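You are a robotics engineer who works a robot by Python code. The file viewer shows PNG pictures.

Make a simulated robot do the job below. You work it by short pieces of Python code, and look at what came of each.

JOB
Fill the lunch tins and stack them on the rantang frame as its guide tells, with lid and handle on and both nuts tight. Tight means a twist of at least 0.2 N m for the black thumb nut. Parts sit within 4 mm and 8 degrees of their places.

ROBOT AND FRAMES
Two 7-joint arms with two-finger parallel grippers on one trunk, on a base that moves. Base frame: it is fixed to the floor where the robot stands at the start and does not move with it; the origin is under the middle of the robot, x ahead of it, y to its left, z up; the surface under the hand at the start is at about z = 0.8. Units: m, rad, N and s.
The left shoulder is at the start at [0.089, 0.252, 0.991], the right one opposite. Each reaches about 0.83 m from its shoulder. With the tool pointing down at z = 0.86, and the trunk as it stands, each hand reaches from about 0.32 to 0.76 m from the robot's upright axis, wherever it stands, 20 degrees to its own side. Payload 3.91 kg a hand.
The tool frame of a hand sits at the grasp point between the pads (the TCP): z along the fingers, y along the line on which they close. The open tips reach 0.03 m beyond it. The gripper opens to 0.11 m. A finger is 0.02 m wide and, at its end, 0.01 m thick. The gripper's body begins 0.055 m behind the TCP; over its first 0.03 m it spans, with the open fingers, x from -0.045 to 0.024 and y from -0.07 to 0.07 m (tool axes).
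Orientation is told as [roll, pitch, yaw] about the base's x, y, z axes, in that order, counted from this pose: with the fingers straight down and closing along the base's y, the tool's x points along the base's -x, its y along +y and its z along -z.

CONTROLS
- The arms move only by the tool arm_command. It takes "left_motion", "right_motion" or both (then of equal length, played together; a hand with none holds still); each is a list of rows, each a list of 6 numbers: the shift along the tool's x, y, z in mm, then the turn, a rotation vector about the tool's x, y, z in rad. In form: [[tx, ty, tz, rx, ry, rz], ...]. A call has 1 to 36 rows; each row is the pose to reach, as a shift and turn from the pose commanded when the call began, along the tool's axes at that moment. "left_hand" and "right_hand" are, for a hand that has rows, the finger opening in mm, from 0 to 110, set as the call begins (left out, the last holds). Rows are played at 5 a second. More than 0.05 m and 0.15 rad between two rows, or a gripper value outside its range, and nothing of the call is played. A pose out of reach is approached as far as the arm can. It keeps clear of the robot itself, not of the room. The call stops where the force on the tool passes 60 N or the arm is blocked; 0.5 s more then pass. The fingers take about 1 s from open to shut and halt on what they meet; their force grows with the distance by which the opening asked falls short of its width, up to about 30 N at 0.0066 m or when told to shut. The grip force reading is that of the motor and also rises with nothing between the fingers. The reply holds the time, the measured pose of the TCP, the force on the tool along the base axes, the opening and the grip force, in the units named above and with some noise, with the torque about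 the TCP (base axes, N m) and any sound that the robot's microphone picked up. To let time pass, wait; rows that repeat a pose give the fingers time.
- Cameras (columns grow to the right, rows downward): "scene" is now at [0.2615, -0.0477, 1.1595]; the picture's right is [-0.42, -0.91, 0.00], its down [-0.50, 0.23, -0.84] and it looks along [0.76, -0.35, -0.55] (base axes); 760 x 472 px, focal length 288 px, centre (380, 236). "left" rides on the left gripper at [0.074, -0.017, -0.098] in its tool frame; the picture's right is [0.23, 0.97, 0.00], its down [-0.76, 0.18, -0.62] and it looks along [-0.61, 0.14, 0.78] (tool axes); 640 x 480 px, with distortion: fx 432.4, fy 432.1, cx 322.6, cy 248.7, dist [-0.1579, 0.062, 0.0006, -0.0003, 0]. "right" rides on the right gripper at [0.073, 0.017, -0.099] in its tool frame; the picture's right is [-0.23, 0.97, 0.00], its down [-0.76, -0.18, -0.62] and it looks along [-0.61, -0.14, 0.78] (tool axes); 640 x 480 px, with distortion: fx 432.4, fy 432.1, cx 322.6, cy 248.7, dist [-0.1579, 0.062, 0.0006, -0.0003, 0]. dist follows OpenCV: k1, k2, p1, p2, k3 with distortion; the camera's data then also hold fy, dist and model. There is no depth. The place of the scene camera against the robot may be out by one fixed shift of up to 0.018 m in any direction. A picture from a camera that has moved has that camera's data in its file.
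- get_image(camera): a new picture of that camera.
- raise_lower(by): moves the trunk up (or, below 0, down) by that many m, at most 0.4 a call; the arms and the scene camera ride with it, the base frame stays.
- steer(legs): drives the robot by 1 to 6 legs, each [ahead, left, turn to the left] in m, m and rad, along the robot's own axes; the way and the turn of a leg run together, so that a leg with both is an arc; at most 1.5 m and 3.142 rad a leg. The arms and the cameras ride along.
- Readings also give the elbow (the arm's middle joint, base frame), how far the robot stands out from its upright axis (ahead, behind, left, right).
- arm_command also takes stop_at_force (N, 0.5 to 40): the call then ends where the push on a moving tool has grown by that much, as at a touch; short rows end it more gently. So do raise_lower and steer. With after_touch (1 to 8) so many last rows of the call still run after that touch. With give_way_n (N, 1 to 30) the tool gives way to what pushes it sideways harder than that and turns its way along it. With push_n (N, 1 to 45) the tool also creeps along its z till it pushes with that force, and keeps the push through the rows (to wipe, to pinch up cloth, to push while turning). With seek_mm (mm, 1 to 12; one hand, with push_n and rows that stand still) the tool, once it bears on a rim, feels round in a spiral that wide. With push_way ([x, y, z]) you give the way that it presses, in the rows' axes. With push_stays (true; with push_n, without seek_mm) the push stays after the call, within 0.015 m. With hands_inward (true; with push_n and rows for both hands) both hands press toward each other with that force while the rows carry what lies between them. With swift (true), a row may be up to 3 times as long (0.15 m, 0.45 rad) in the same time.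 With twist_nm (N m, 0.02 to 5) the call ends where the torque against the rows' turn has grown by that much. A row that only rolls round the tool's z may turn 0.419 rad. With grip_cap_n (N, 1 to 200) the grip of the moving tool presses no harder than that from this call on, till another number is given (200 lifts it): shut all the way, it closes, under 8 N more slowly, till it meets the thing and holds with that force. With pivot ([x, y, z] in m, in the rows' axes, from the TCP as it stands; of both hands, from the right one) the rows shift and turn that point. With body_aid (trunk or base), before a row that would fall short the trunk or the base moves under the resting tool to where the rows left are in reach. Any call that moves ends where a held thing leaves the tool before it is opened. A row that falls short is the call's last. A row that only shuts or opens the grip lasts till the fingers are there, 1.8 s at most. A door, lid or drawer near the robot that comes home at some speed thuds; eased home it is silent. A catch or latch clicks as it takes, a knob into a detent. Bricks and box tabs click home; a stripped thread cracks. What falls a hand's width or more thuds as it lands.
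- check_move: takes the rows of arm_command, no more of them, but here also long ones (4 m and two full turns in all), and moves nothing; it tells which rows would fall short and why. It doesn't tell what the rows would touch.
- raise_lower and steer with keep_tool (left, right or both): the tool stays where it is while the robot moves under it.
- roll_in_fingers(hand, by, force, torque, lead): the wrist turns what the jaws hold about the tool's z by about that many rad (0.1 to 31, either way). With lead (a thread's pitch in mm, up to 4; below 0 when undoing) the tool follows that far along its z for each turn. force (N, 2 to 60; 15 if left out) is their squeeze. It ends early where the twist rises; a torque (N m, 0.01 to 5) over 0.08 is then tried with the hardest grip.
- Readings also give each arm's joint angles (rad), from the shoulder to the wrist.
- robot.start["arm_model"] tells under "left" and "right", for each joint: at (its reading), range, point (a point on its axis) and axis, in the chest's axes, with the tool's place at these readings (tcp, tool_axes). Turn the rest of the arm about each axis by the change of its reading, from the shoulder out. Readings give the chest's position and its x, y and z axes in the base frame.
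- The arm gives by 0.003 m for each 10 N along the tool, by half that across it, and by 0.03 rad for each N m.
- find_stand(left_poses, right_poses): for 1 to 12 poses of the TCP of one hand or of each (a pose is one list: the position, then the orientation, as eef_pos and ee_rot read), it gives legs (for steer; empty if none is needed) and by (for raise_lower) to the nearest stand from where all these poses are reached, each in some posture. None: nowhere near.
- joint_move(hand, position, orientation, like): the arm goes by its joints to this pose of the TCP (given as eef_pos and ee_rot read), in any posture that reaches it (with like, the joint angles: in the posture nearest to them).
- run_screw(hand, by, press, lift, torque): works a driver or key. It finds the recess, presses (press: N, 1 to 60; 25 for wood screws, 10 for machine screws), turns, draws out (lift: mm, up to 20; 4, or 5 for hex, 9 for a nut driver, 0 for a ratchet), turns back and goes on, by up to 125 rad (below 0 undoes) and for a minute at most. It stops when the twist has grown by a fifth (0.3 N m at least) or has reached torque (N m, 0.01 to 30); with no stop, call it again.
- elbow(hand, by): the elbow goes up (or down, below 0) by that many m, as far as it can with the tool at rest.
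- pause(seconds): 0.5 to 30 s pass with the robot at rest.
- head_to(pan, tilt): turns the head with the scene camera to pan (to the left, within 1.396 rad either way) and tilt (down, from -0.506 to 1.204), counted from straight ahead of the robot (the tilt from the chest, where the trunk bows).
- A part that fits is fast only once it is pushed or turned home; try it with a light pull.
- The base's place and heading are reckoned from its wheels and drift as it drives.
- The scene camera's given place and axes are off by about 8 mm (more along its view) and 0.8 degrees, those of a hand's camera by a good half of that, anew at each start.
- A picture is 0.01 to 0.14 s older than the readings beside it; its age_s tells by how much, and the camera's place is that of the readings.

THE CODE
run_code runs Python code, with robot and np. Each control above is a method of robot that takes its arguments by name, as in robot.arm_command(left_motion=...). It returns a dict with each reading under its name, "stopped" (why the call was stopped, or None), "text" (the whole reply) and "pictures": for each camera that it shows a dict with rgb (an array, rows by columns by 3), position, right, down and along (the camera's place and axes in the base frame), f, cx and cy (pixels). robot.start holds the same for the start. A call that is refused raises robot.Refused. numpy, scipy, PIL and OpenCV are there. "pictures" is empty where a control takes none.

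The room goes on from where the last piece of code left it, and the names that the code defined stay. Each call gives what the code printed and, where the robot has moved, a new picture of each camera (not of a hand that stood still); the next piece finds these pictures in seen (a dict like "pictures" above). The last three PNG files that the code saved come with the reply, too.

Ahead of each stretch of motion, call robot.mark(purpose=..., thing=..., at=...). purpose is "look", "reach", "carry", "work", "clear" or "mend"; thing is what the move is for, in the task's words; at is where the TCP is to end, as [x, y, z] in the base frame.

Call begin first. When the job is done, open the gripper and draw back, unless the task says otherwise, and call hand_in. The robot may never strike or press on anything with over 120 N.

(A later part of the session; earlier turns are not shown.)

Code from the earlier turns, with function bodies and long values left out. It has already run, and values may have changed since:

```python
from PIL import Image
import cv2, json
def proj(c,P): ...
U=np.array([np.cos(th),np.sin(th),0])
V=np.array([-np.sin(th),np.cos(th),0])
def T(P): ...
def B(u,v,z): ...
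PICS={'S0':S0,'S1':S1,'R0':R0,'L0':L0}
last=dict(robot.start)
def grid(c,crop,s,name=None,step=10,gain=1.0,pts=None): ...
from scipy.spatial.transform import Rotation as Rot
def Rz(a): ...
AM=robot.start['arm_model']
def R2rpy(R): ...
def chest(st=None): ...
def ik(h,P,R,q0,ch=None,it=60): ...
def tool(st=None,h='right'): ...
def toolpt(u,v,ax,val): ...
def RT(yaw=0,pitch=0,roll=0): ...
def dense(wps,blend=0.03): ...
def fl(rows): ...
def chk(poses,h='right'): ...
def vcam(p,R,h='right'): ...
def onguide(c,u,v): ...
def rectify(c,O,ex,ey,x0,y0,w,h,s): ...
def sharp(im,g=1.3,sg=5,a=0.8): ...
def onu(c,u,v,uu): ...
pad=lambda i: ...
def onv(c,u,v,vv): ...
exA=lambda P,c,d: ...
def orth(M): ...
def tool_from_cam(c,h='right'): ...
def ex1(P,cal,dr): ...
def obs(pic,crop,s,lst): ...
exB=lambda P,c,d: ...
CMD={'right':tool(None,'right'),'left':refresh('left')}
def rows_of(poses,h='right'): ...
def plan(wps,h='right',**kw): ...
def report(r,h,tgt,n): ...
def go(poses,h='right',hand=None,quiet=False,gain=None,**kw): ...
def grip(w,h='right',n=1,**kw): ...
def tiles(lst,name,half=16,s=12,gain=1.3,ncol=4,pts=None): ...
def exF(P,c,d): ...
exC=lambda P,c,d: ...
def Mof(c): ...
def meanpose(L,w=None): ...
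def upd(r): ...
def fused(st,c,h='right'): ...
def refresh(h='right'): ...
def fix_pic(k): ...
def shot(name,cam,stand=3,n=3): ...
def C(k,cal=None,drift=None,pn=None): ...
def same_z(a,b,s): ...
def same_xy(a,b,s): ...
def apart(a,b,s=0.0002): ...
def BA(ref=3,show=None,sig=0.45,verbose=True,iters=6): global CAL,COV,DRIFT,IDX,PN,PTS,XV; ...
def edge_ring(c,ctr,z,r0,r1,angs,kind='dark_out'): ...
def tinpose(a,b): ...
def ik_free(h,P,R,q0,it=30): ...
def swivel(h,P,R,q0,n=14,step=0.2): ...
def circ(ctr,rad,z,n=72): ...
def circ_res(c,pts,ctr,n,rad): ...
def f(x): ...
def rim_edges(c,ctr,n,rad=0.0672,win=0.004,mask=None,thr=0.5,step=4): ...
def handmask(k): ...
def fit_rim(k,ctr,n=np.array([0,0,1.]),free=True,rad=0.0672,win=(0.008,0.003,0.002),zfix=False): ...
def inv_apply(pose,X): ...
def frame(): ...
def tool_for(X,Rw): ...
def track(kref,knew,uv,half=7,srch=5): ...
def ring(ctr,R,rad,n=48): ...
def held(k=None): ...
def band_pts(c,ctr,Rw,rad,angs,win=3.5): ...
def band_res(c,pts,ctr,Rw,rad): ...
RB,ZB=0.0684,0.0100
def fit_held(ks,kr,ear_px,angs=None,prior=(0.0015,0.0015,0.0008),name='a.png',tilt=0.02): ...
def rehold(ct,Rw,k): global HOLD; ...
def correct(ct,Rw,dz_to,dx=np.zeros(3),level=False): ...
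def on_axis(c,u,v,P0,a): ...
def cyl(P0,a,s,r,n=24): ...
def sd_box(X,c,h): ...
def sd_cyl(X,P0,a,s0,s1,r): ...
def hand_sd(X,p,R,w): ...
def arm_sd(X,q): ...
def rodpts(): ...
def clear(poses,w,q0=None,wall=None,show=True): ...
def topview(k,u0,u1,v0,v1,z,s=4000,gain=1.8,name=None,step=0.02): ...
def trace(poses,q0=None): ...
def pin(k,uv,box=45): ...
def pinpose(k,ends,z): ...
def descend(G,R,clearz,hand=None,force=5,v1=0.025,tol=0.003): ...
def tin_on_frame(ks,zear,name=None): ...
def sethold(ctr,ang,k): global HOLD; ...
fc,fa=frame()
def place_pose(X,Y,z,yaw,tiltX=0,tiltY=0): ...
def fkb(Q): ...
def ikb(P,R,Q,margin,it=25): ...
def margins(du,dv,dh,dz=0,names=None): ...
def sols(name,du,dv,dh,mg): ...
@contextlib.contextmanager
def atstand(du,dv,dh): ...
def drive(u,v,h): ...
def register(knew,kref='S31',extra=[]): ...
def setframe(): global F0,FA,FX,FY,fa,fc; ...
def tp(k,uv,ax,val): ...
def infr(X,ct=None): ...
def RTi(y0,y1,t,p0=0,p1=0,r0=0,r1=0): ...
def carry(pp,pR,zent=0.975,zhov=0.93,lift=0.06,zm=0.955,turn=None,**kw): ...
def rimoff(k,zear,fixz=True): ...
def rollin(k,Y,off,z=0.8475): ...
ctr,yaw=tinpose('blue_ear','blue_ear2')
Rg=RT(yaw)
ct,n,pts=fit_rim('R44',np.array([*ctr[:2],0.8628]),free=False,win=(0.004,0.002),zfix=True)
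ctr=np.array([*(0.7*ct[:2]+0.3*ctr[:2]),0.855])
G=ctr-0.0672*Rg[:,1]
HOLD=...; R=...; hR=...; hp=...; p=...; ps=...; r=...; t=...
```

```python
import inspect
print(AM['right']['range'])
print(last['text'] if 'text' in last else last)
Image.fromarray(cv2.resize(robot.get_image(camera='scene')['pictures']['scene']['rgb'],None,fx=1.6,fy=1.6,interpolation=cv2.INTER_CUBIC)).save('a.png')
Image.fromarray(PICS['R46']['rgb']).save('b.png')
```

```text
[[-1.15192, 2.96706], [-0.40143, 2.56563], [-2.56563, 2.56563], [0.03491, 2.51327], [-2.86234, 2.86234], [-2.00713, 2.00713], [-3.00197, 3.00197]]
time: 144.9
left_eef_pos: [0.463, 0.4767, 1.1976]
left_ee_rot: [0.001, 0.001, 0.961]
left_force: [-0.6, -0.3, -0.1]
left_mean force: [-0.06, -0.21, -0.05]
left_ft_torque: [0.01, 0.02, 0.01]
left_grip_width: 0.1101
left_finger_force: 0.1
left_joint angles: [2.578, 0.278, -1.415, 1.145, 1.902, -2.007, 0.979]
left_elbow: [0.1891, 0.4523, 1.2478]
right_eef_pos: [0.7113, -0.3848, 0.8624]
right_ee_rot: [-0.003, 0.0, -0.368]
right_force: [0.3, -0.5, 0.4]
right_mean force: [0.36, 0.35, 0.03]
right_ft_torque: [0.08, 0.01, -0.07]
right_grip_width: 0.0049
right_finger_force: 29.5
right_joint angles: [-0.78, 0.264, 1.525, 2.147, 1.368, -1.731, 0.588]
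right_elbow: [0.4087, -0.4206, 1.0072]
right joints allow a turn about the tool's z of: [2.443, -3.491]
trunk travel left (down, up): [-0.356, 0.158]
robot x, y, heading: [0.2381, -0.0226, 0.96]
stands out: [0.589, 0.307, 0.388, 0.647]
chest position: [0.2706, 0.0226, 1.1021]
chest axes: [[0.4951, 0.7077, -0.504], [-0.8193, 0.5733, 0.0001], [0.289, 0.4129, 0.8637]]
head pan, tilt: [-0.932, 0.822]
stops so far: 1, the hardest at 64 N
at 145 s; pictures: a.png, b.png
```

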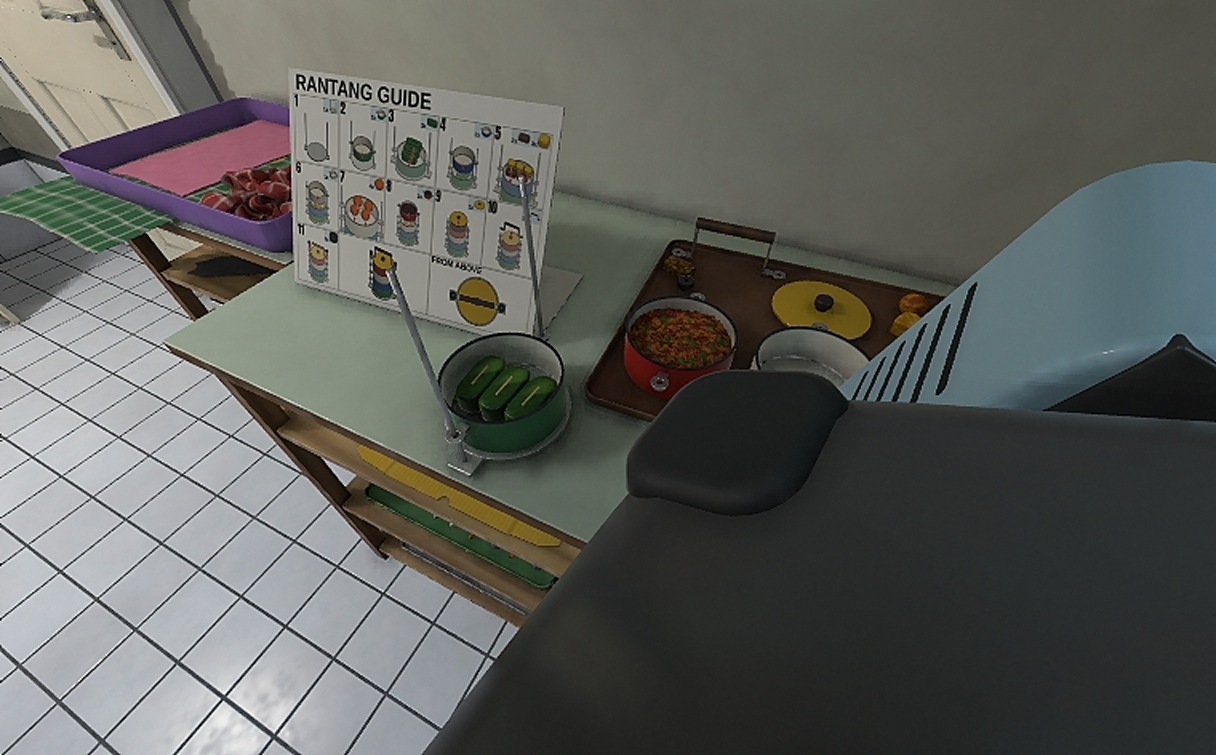

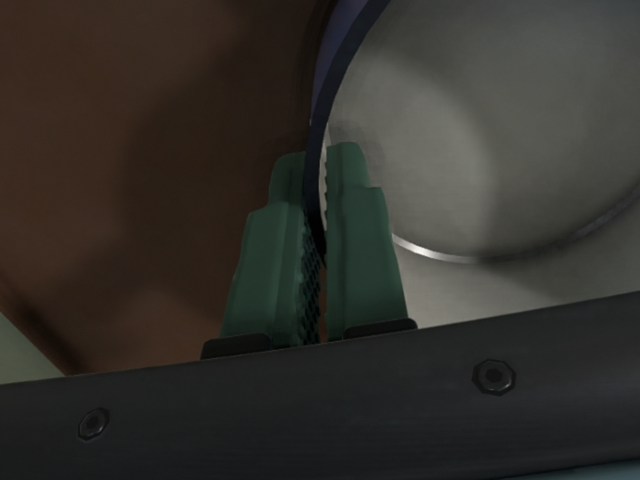

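```python
p,R=CMD['right']; print(T(p),T(hp), np.degrees(R2rpy(hR)))
rv=Rot.from_matrix(hR@R.T).as_rotvec(); Ri=lambda t:Rot.from_rotvec(rv*t).as_matrix()@R
def tinpath(z0=0.95,mid=(0.78,0.17),m2=(0.66,0.32,0.97),m3=(0.612,0.385,1.085)):
    wps=[(np.array([p[0],p[1],z0]),R),(B(mid[0],mid[1],z0+0.005),Ri(0.5)),(B(*m2),Ri(0.95)),(B(*m3),hR),(hp+[0,0,0.004],hR),(hp,hR)]
    return plan(wps,blend=0.02,v=0.035)
for kw in [dict(),dict(mid=(0.8,0.2),m2=(0.68,0.34,0.97))]:
    ps=tinpath(**kw); print(len(ps),chk(ps))
    Q=trace(ps)
    for (pp,RR),q in zip(ps,Q): print(T(pp),q.round(2))
```

```text
[ 0.8071 -0.0531  0.8615] [0.612  0.4383 1.0768] [ -0.1425   0.0335 -24.878 ]
23 every row is in reach
[ 0.8071 -0.0531  0.8732] [-0.79  0.27  1.56  2.15  1.4  -1.75  0.59]
[ 0.8071 -0.0531  0.8966] [-0.82  0.28  1.62  2.16  1.45 -1.78  0.6 ]
[ 0.8071 -0.0531  0.9301] [-0.86  0.3   1.72  2.15  1.53 -1.84  0.62]
[ 0.8046 -0.0322  0.9505] [-0.88  0.35  1.77  2.18  1.6  -1.87  0.71]
[0.8006 0.001  0.9512] [-0.89  0.41  1.76  2.24  1.62 -1.86  0.84]
[0.7965 0.0341 0.952 ] [-0.89  0.49  1.75  2.29  1.64 -1.86  0.97]
[0.7925 0.0673 0.9527] [-0.89  0.58  1.74  2.32  1.65 -1.84  1.1 ]
[0.7885 0.1005 0.9534] [-0.9   0.67  1.73  2.34  1.67 -1.83  1.23]
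[0.7844 0.1337 0.9542] [-0.91  0.78  1.72  2.35  1.68 -1.81  1.35]
[0.7784 0.1664 0.9552] [-0.92  0.89  1.72  2.35  1.69 -1.8   1.46]
[0.7605 0.1944 0.9574] [-0.93  0.98  1.72  2.39  1.71 -1.79  1.6 ]
[0.7397 0.2204 0.96  ] [-0.93  1.08  1.73  2.42  1.73 -1.78  1.74]
[0.7189 0.2464 0.9626] [-0.94  1.19  1.74  2.44  1.75 -1.77  1.88]
[0.6981 0.2724 0.9652] [-0.95  1.31  1.75  2.44  1.76 -1.76  2.01]
[0.6772 0.2984 0.9678] [-0.95  1.44  1.75  2.43  1.77 -1.76  2.13]
[0.6579 0.3229 0.9778] [-0.94  1.56  1.77  2.4   1.8  -1.77  2.24]
[0.6457 0.3393 1.0042] [-0.9   1.66  1.81  2.36  1.86 -1.83  2.31]
[0.6343 0.3548 1.0315] [-0.86  1.76  1.85  2.3   1.92 -1.89  2.36]
[0.6229 0.3702 1.0589] [-0.81  1.85  1.87  2.23  1.96 -1.94  2.42]
[0.6131 0.3911 1.0818] [-0.78  1.95  1.88  2.14  1.98 -1.98  2.44]
[0.612  0.4159 1.0826] [-0.79  2.01  1.87  2.06  1.94 -1.97  2.42]
[0.612  0.4325 1.0808] [-0.8   2.04  1.86  2.01  1.91 -1.97  2.39]
[0.612  0.4383 1.0768] [-0.81  2.05  1.85  2.    1.89 -1.96  2.39]
23 every row is in reach
[ 0.8071 -0.0531  0.8736] [-0.79  0.27  1.56  2.15  1.4  -1.75  0.59]
[ 0.8071 -0.0531  0.8976] [-0.82  0.28  1.63  2.16  1.46 -1.79  0.61]
[ 0.8071 -0.053   0.932 ] [-0.86  0.31  1.73  2.15  1.54 -1.84  0.62]
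[ 0.8065 -0.0292  0.9505] [-0.89  0.36  1.77  2.18  1.59 -1.87  0.72]
[0.8055 0.0052 0.9512] [-0.89  0.44  1.76  2.23  1.61 -1.86  0.85]
[0.8045 0.0395 0.9518] [-0.89  0.52  1.75  2.26  1.63 -1.85  0.98]
[0.8036 0.0739 0.9525] [-0.9   0.61  1.73  2.28  1.64 -1.84  1.1 ]
[0.8026 0.1082 0.9532] [-0.9   0.72  1.72  2.29  1.65 -1.83  1.22]
[0.8016 0.1426 0.9539] [-0.91  0.82  1.71  2.29  1.66 -1.81  1.33]
[0.8007 0.1769 0.9545] [-0.92  0.94  1.7   2.27  1.66 -1.79  1.43]
[0.7913 0.2094 0.9561] [-0.93  1.04  1.7   2.27  1.67 -1.78  1.54]
[0.7694 0.2357 0.9588] [-0.93  1.13  1.7   2.3   1.69 -1.78  1.67]
[0.7471 0.2617 0.9616] [-0.93  1.23  1.71  2.33  1.71 -1.77  1.8 ]
[0.7248 0.2877 0.9644] [-0.94  1.33  1.71  2.34  1.73 -1.77  1.92]
[0.7025 0.3138 0.9672] [-0.94  1.45  1.72  2.34  1.74 -1.76  2.04]
[0.6802 0.3384 0.9743] [-0.93  1.57  1.73  2.32  1.76 -1.77  2.15]
[0.6623 0.3517 1.    ] [-0.89  1.66  1.77  2.3   1.82 -1.82  2.24]
[0.6457 0.3627 1.028 ] [-0.84  1.75  1.81  2.26  1.89 -1.88  2.31]
[0.6291 0.3737 1.0561] [-0.8   1.84  1.84  2.21  1.95 -1.93  2.39]
[0.614  0.3899 1.0811] [-0.76  1.94  1.86  2.14  1.98 -1.97  2.44]
[0.612  0.4152 1.0826] [-0.77  2.01  1.84  2.06  1.95 -1.97  2.41]
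[0.612  0.4323 1.0808] [-0.78  2.04  1.83  2.01  1.91 -1.96  2.39]
[0.612  0.4383 1.0768] [-0.79  2.05  1.82  2.    1.9  -1.95  2.38]
at 145 s; pictures: scene
```

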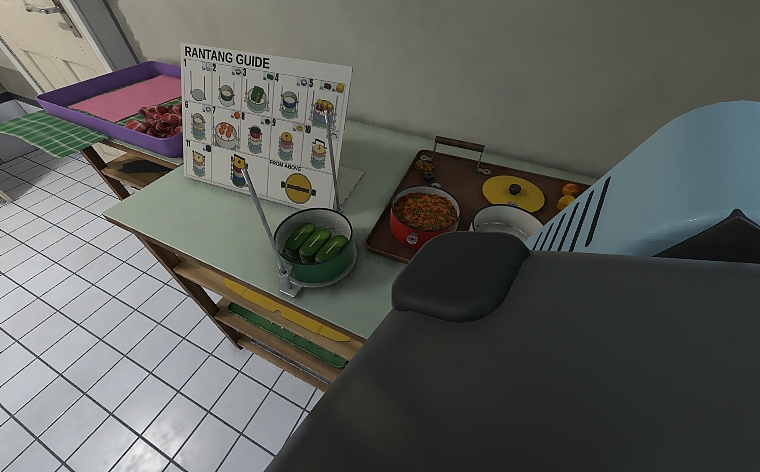

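```python
ps=tinpath()
robot.mark(purpose='carry',thing='blue tin',at=[float(x) for x in hp-[0,0,0.158]])
r=go(ps)
shot('R47','right',4); shot('S47','scene',4); register('S47')
hc,hRw=held('R47'); c=C('S47'); print(T(hc),proj(c,hc-0.086*hRw[:,0]),proj(c,hc+0.086*hRw[:,0]))
grid(c,(220,80,350,190),8,'a.png',gain=2.0,pts=list(proj(c,ring(hc+ZB*hRw[:,2],hRw,RB)+[hc-0.086*hRw[:,0],hc+0.086*hRw[:,0],PTS['Rf_top'],PTS['Rb_top']])))
```

```text
stopped: None | t 149.9 F [ 0.3 -0.5 -2.3] M [-0.13 -0.04 -0.01] w 0.0048 ff 30.2 | q [-0.517, 2.042, 1.489, 2.0, 1.96, -1.827, 2.33] elbow [0.794 0.209 1.179]
  T [0.612  0.4388 1.0765] err mm [-0.   0.5 -0.3] deg [-0.33 -0.11  0.26] rows 23 read-cam [-0.1  0.3 -0.1] chest z 1.102
   ['stops so far: 1, the hardest at 64 N']
S47 registered on 13 pn [ 0.4  0.  -0.   0.1  1.7  0.2] med px 0.08
[0.6113 0.5059 1.0687] [[239.8566 159.191 ]] [[324.2896 101.5832]]
at 150 s; pictures: scene, right, a.png
```

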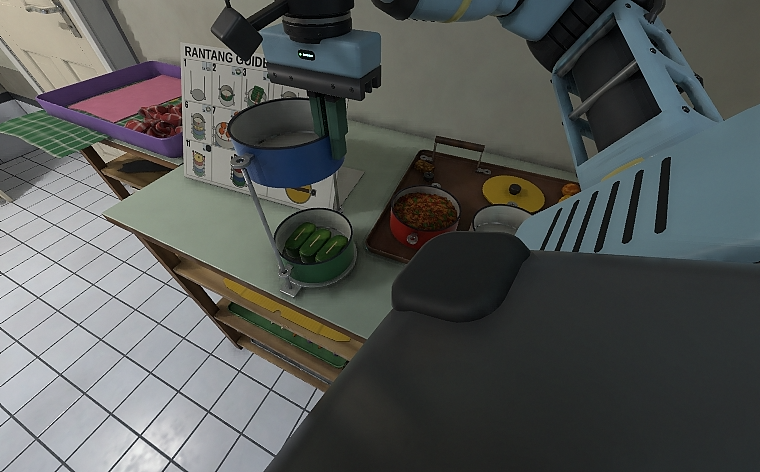

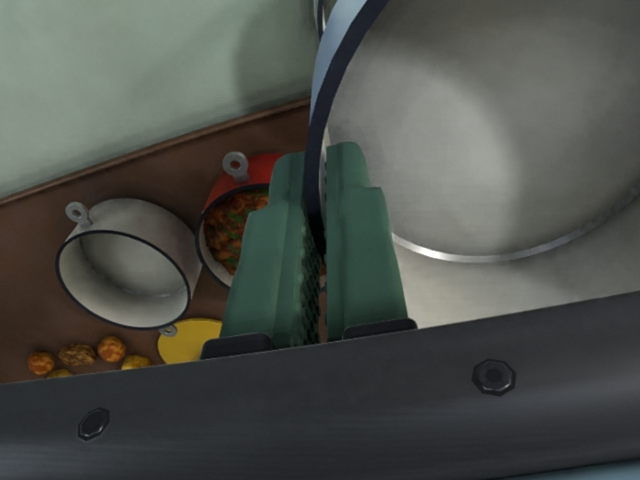

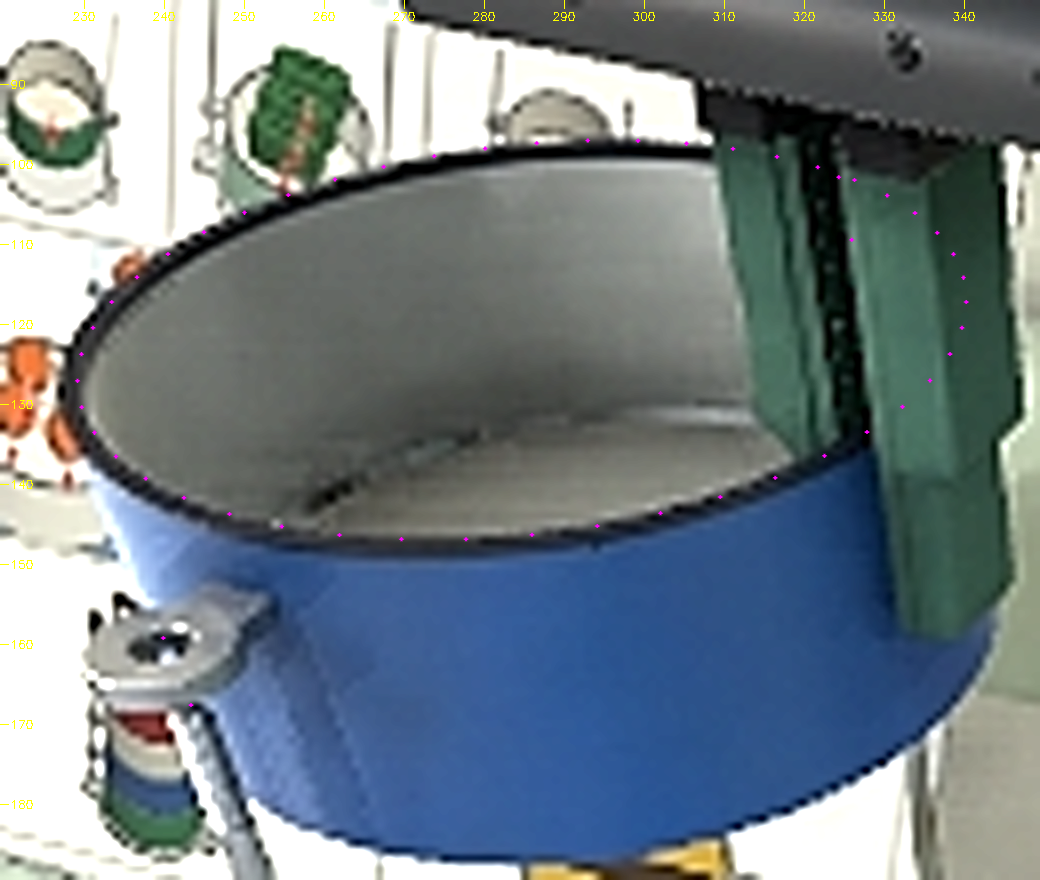

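```python
shot('S47','scene',4,8); register('S47'); c=C('S47')
grid(c,(224,146,260,182),24,'b.png',gain=1.5,step=2,pts=[proj(c,PTS['Rf_top'])[0]])
```

```text
S47 registered on 13 pn [ 0.3  0.  -0.1  0.1  1.8  0.2] med px 0.09
at 150 s; pictures: b.png
```

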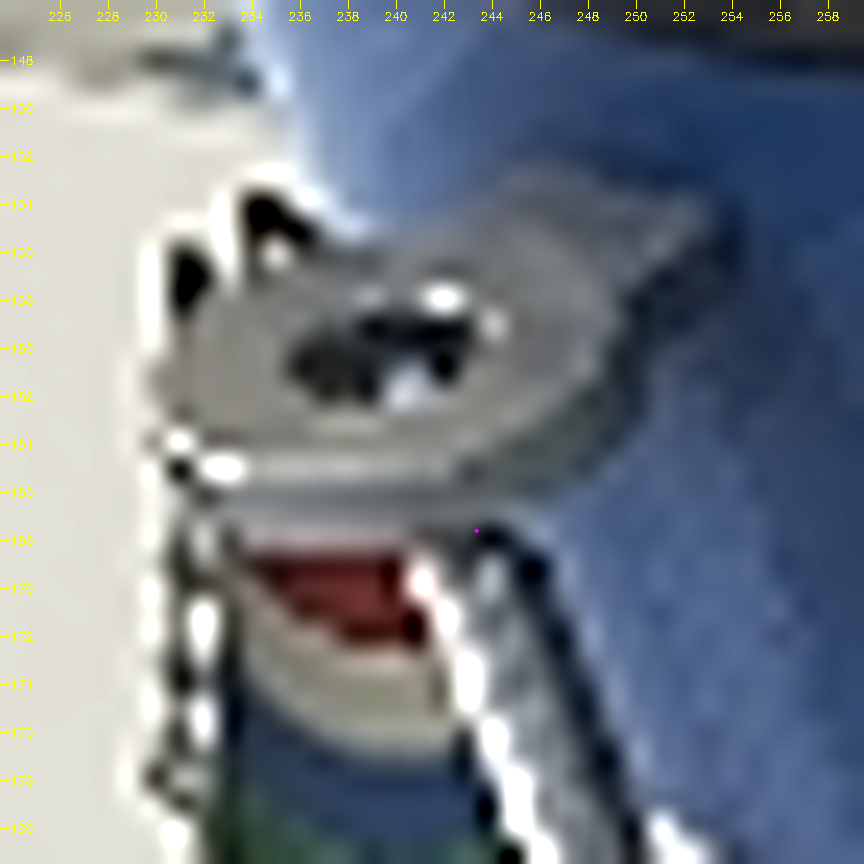

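```python
ct,Rw=fit_held('S47','R47',np.array([239.7,160.1]),angs=np.arange(30,250,5),name=None)
grid(c,(220,80,350,190),8,'a.png',gain=2.0,pts=list(proj(c,ring(ct+ZB*Rw[:,2],Rw,RB)+[ct-0.086*Rw[:,0],ct+0.086*Rw[:,0],PTS['Rf_top'],PTS['Rb_top']])))
ct2,Rw2=fit_held('S47','R47',np.array([239.7,160.1]),angs=np.arange(30,250,5),name=None,prior=(0.0007,0.0007,0.0005),tilt=0.006)
c1,n1,_=fit_rim('R47',hc+[0,0,0.0078],free=False,zfix=True,win=(0.004,0.002))
print(T(hc), ZB,RB)
```

```text
shift mm [-1.7 -0.2 -0.8] rot deg [-0.32  0.16  0.46] pts 44 res 0.09 [-0.11  0.51] tilt [0.0009 0.0113 0.9999]
front ear-rod [-1.8 -0.9 10.5] back [-2.1  1.3 10.5]
shift mm [-1.4  0.1 -1. ] rot deg [-0.3   0.12  0.42] pts 44 res 0.09 [-0.11  0.49] tilt [0.0001 0.011  0.9999]
front ear-rod [-1.6 -0.5 10.3] back [-1.9  1.5 10.5]
R47 rim [0.6125 0.5068 1.0765] n [0. 0. 1.] pts 6 med mm 0.01
[0.6113 0.5059 1.0687] 0.01 0.0684
at 150 s; pictures: a.png
```

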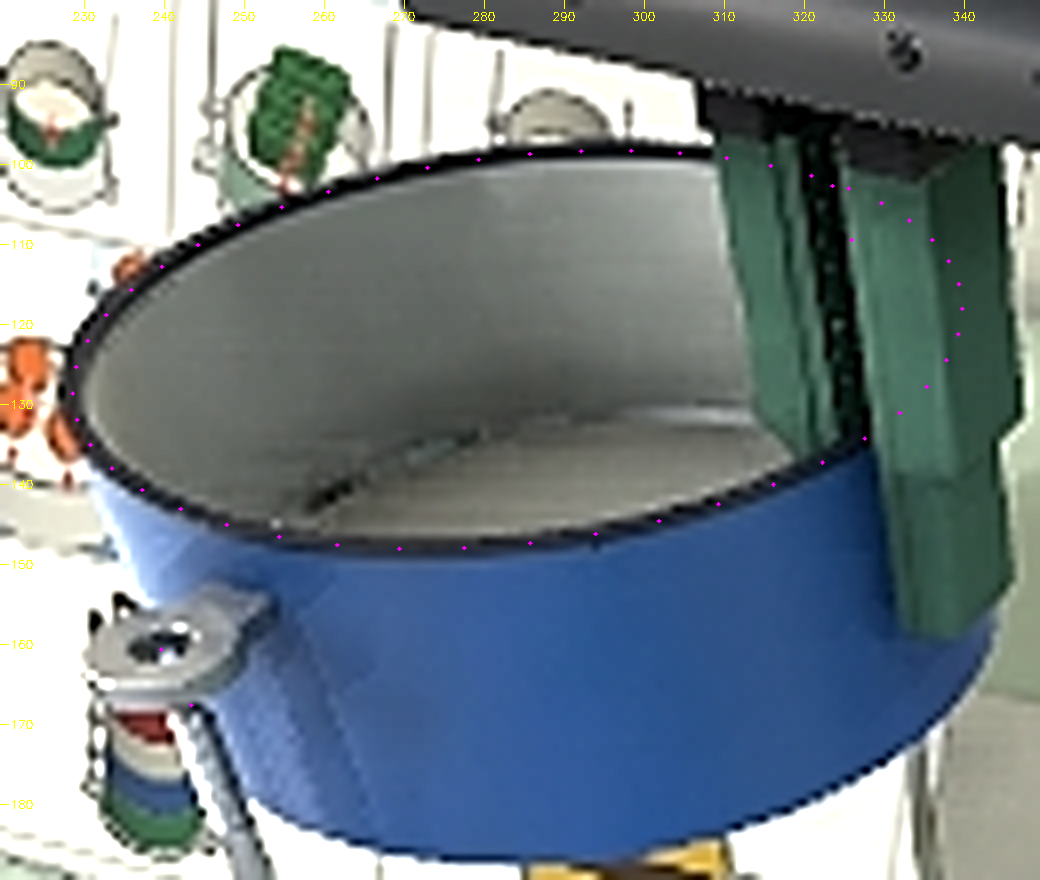

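```python
ctm=(ct+ct2)/2
rehold(ctm,Rw2,'R47')
pc,Rc=correct(ctm,Rw2,0.0055,dx=-0.0002*U,level=True)
print(T(pc-CMD['right'][0])*1000)
go(plan([(pc,Rc)],v=0.004),gain=0)
shot('R48','right',4); shot('S48','scene',4,6); register('S48'); c=C('S48')
hc,hRw=held('R48'); print(T(hc),proj(c,hc-0.086*hRw[:,0]))
grid(c,(224,146,260,182),24,'b.png',gain=1.5,step=2,pts=[proj(c,PTS['Rf_top'])[0],proj(c,hc-0.086*hRw[:,0])[0]])
```

```text
[ 0.8456 -0.4785 -5.6675]
stopped: None | t 150.9 F [-0.3 -0.6 -2.3] M [-0.1  -0.04 -0.03] w 0.0048 ff 30.2 | q [-0.518, 2.03, 1.482, 2.018, 1.946, -1.806, 2.347] elbow [0.796 0.206 1.178]
  T [0.6123 0.4381 1.0715] err mm [-0.5  0.1  0.5] deg [ 0.02 -0.05 -0.08] rows 4 read-cam [ 0.3 -0.4 -0.2] chest z 1.1021
   ['stops so far: 1, the hardest at 64 N']
S48 registered on 14 pn [ 0.6 -0.1  0.   0.1  1.5  0.3] med px 0.07
[0.6111 0.5053 1.0638] [[240.8522 163.0246]]
at 151 s; pictures: scene, right, b.png
```

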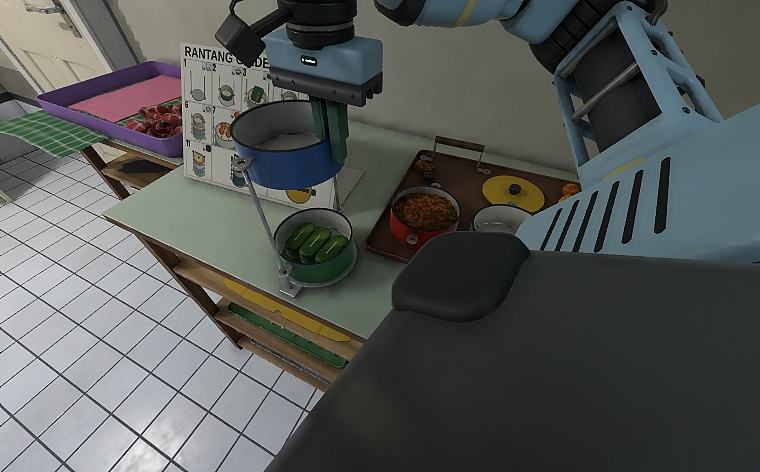

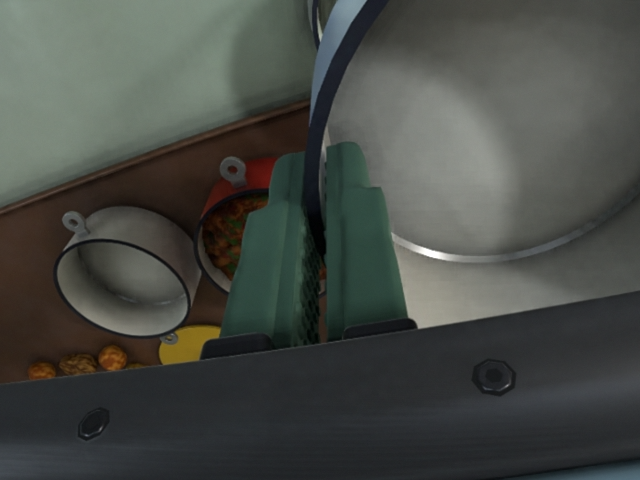

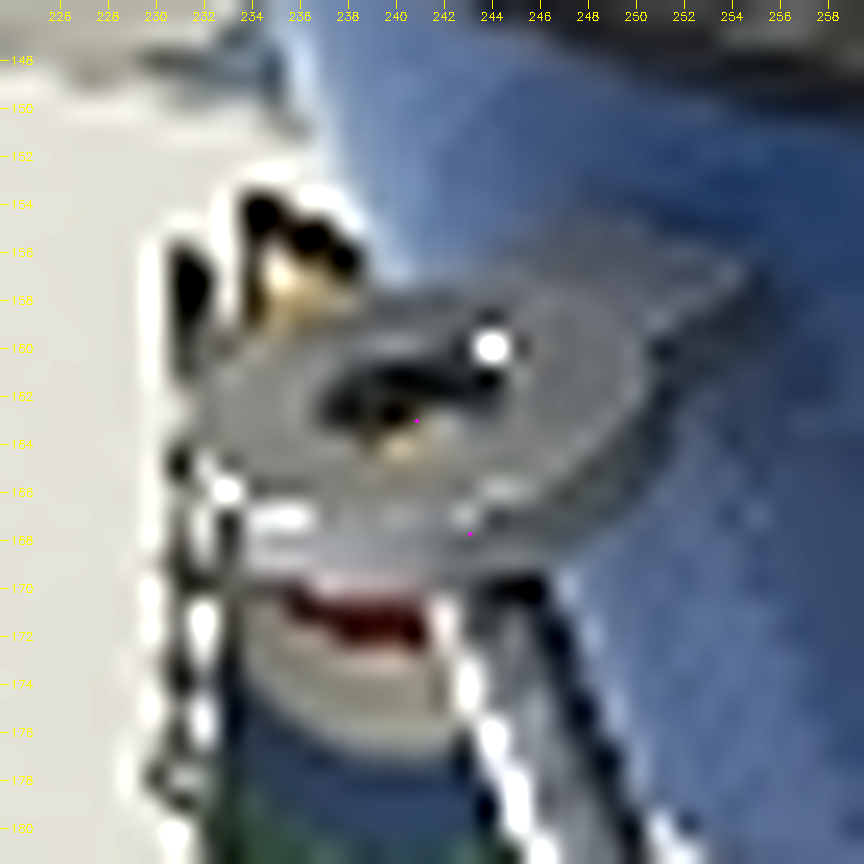

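```python
p,R=CMD['right']
r=go(plan([(p-[0,0,0.02],R)],v=0.003),stop_at_force=4,gain=0)
shot('S49','scene',4,4); c=C('S49')
grid(c,(220,90,360,200),7,'a.png',gain=2.0)
```

```text
stopped: None | t 153.1 F [-0.2 -0.8 -2.2] M [-0.09  0.    0.  ] w 0.0048 ff 29.9 | q [-0.541, 2.012, 1.452, 2.049, 1.913, -1.765, 2.349] elbow [0.799 0.202 1.173]
  T [0.6129 0.4379 1.0513] err mm [ 0.  -0.1  0.3] deg [-0.03 -0.11 -0.16] rows 10 read-cam [-0.1 -0.5  0.9] chest z 1.1021
   ['stops so far: 1, the hardest at 64 N']
at 153 s; pictures: scene, right, a.png
```

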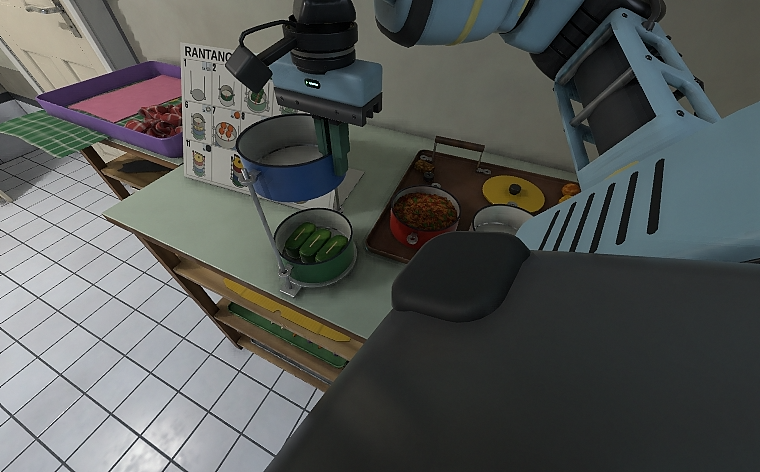

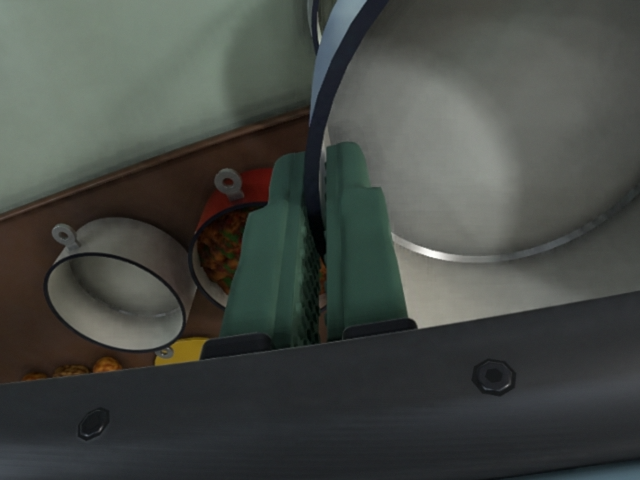

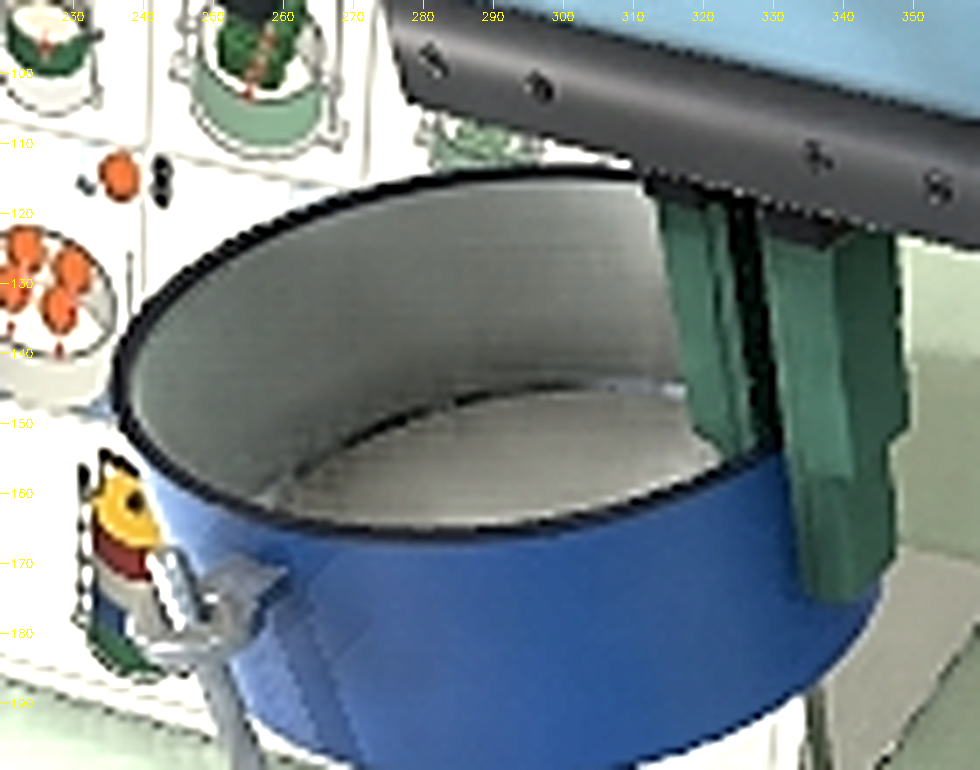

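```python
p,R=CMD['right']
pa=np.array([p[0],p[1],0.93])-0.0005*V; pb=np.array([pa[0],pa[1],0.91])
ps=plan([(pa,R)],v=0.005,ease=(0.6,1))+plan([(pb,R)],v=0.002,start=(pa,R),ease=(1,1))
print(len(ps),chk(ps)); clear(ps,0.005)
r=go(ps,stop_at_force=5,gain=0)
shot('R50','right',4); print(T(held('R50')[0]))
shot('S50','scene',4,4); grid(C('S50'),(250,150,390,310),6,'a.png',gain=2.0)
```

```text
36 every row is in reach
{'body': 58.1, 'finger': 84.4, 'flange': 69.1, 'camera': 26.2, 'bracket': 37.8, 'wrist': 56.6, 'neck': 67.6, 'bulb': 82.5} q [-0.78  1.96  1.29  2.16  1.63 -1.48  2.37] elbow [0.807 0.198 1.123] joint margin 0.25 ik err 0.0
stopped: stopped in row 33 (right hand): the force on the tool changed by as much as was asked; the commanded pose now lies on the row's line, as far along as the tool got | t 160.1 F [ 0.8 -0.3  0.3] M [-0.12  0.02  0.02] w 0.0048 ff 29.6 | q [-0.803, 1.955, 1.34, 2.162, 1.637, -1.511, 2.37] elbow [0.808 0.197 1.123]
  T [0.613  0.438  0.9213] err mm [ 0.2  0.5 11.3] deg [ 0.03 -0.06 -0.15] rows 36 read-cam [-0.2  0.7  0.8] chest z 1.1057
   ['stops so far: 1, the hardest at 64 N']
[0.6119 0.5052 0.9136]
at 160 s; pictures: scene, right, a.png
```

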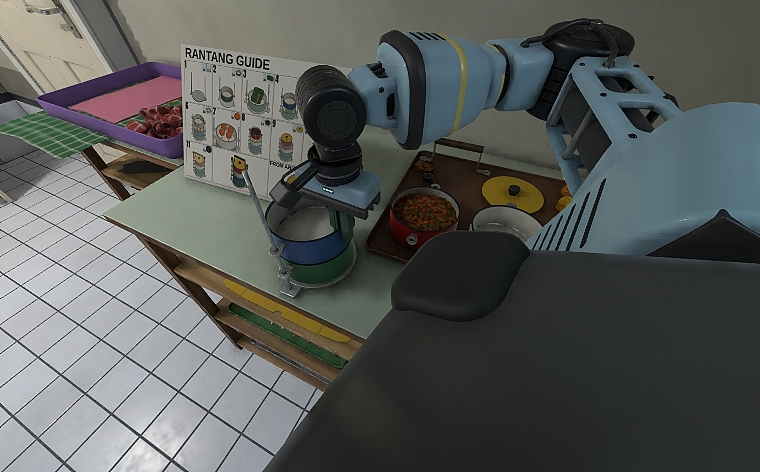

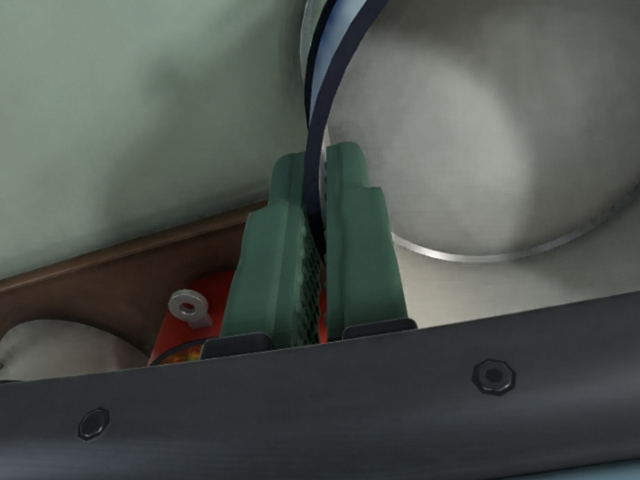

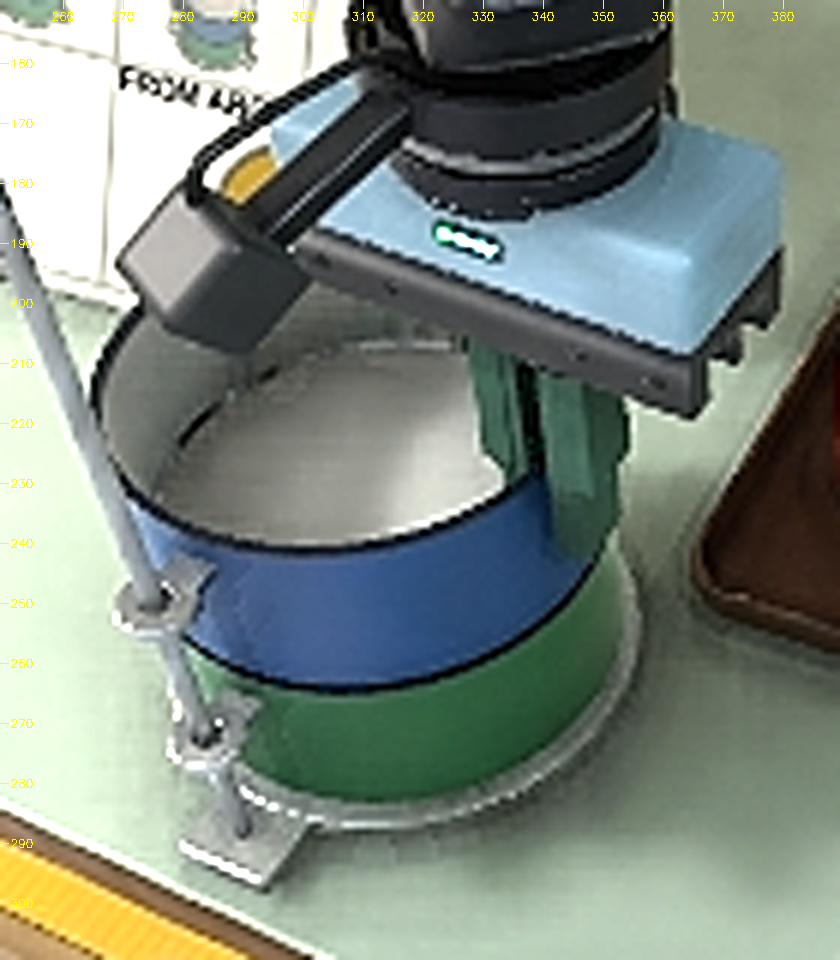

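```python
ZE_BLUE=0.9136
shot('S50','scene',4,8); register('S50')
a=topview('S50',0.88,1.12,0.25,0.5,0.815,s=3500,gain=2.2,name='a.png')
print([k for k in PICS])
def sees(P):
    out=[]
    for k in PICS:
        try: c=C(k)
        except Exception as e: continue
        d=(P-c['position'])@c['along']
        if d<0.03: continue
        uv=proj(c,P)[0]; H,W=c['rgb'].shape[:2]
        if 15<uv[0]<W-15 and 15<uv[1]<(H-15 if k[0]=='S' else 330): out.append((k,uv.round(0).tolist(),round(float(np.linalg.norm(P-c['position'])),2)))
    return out
print(sees(B(0.985,0.415,0.815))); print(sees(B(0.945,-0.003,0.815)))
```

```text
S50 registered on 17 pn [ 0.7  0.3  0.5  0.8  1.4 -0.3] med px 0.11
['S0', 'S1', 'R0', 'L0', 'S2', 'R2', 'L2', 'S3', 'R3', 'R4', 'S4', 'S5', 'R6', 'S6', 'R7', 'R8', 'R9', 'S10', 'R10', 'L10', 'S11', 'S12', 'R12', 'R13', 'S13', 'R14', 'S14', 'R15', 'S15', 'R16', 'S16', 'R17', 'S17', 'R18', 'S18', 'R19', 'R20', 'S20', 'R21', 'S21', 'R22', 'S22', 'R23', 'S23', 'S24', 'S25', 'S26', 'R26', 'R27', 'S27', 'R28', 'R29', 'R30', 'S31', 'R31', 'R32', 'S32', 'R33', 'S33', 'R34', 'S34', 'R35', 'R36', 'R37', 'R38', 'R39', 'S39', 'R40', 'R41', 'R42', 'R43', 'R44', 'R45', 'R46', 'R47', 'S47', 'R48', 'S48', 'S49', 'R50', 'S50']
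[('S0', [250.0, 196.0], 0.88), ('S1', [498.0, 206.0], 0.88), ('S2', [426.0, 217.0], 0.76), ('S3', [528.0, 240.0], 0.74), ('R4', [113.0, 155.0], 0.56), ('S4', [528.0, 240.0], 0.74), ('S5', [503.0, 274.0], 0.8), ('S6', [503.0, 274.0], 0.8), ('R9', [72.0, 83.0], 0.5), ('S10', [334.0, 265.0], 0.76), ('S11', [425.0, 167.0], 0.76), ('S12', [425.0, 166.0], 0.76), ('S13', [425.0, 166.0], 0.76), ('S14', [425.0, 166.0], 0.76), ('S15', [425.0, 166.0], 0.76), ('S16', [425.0, 166.0], 0.76), ('S17', [425.0, 166.0], 0.76), ('S18', [425.0, 166.0], 0.76), ('S20', [425.0, 166.0], 0.76), ('S21', [425.0, 167.0], 0.76), ('S22', [425.0, 166.0], 0.76), ('S23', [425.0, 166.0], 0.76), ('S24', [425.0, 166.0], 0.76), ('S25', [425.0, 166.0], 0.76), ('S26', [425.0, 165.0], 0.76), ('S27', [425.0, 166.0], 0.76), ('S31', [426.0, 165.0], 0.8), ('S32', [426.0, 166.0], 0.8), ('S33', [426.0, 165.0], 0.8), ('S34', [426.0, 166.0], 0.8), ('S39', [425.0, 166.0], 0.8), ('R40', [444.0, 220.0], 0.26), ('R41', [479.0, 324.0], 0.2), ('S47', [425.0, 166.0], 0.8), ('S48', [425.0, 166.0], 0.8), ('S49', [426.0, 166.0], 0.8), ('S50', [425.0, 167.0], 0.8)]
[('S0', [401.0, 203.0], 0.78), ('S1', [702.0, 283.0], 0.81), ('S2', [604.0, 235.0], 0.86), ('S3', [745.0, 262.0], 0.96), ('S4', [744.0, 262.0], 0.96), ('S5', [692.0, 297.0], 1.0), ('S6', [692.0, 297.0], 1.0), ('S10', [503.0, 287.0], 0.75), ('R10', [57.0, 22.0], 0.48), ('S11', [612.0, 229.0], 0.76), ('S12', [612.0, 229.0], 0.76), ('S13', [612.0, 228.0], 0.76), ('S14', [612.0, 228.0], 0.76), ('R15', [545.0, 307.0], 0.38), ('S15', [612.0, 228.0], 0.76), ('S16', [612.0, 229.0], 0.76), ('S17', [612.0, 229.0], 0.76), ('S18', [612.0, 229.0], 0.76), ('S20', [612.0, 229.0], 0.76), ('S21', [611.0, 229.0], 0.76), ('S22', [612.0, 228.0], 0.76), ('S23', [612.0, 228.0], 0.76), ('S24',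 [612.0, 228.0], 0.76), ('S25', [612.0, 229.0], 0.76), ('S26', [613.0, 228.0], 0.76), ('S27', [612.0, 229.0], 0.76), ('S31', [604.0, 224.0], 0.78), ('R31', [223.0, 156.0], 0.26), ('S32', [604.0, 225.0], 0.79), ('S33', [605.0, 224.0], 0.79), ('S34', [603.0, 225.0], 0.79), ('R35', [442.0, 312.0], 0.31), ('S39', [602.0, 225.0], 0.79), ('R44', [437.0, 288.0], 0.29), ('S47', [603.0, 225.0], 0.79), ('S48', [603.0, 225.0], 0.79), ('S49', [604.0, 225.0], 0.79), ('S50', [602.0, 226.0], 0.79)]
at 160 s; pictures: a.png
```

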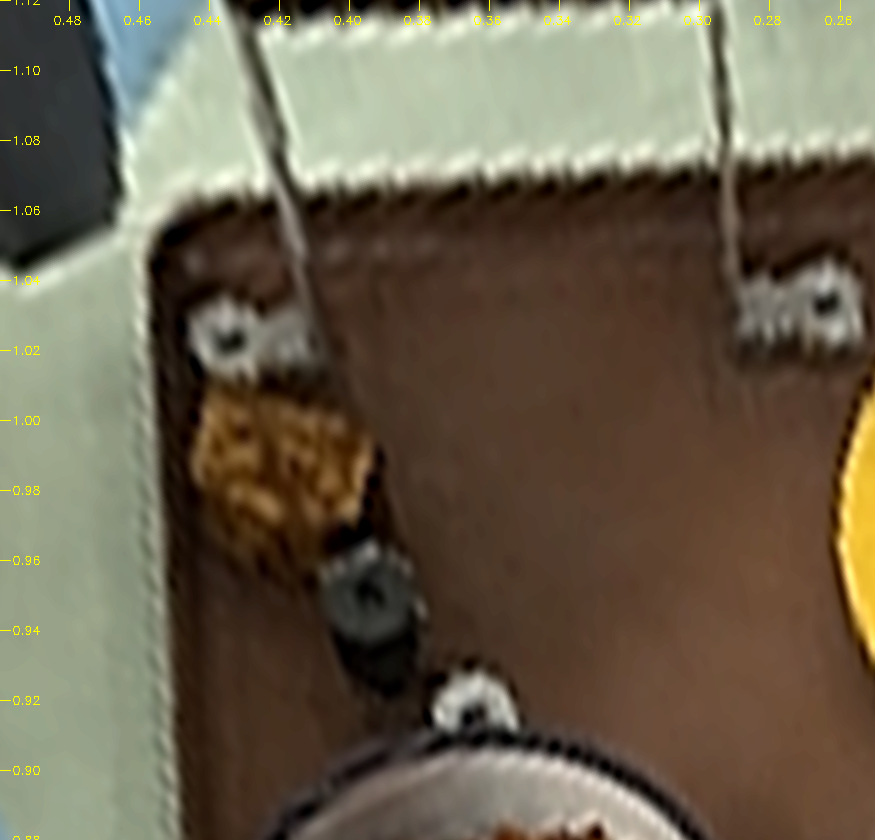

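```python
a=topview('R40',0.91,1.07,0.34,0.48,0.817,s=4000,gain=1.8)
b=topview('R41',0.91,1.07,0.34,0.48,0.817,s=4000,gain=1.8)
Image.fromarray(np.hstack([a,b])).save('a.png')
ims=[topview(k,0.88,1.10,-0.12,0.12,0.817,s=2200,gain=1.6) for k in ['R31','R35','R44','S10']]
Image.fromarray(np.vstack([np.hstack(ims[:2]),np.hstack(ims[2:])])).save('b.png')
Image.fromarray(np.hstack([PICS['R40']['rgb'],PICS['R31']['rgb']])).save('c.png')
```

```text
at 160 s; pictures: a.png, b.png, c.png
```

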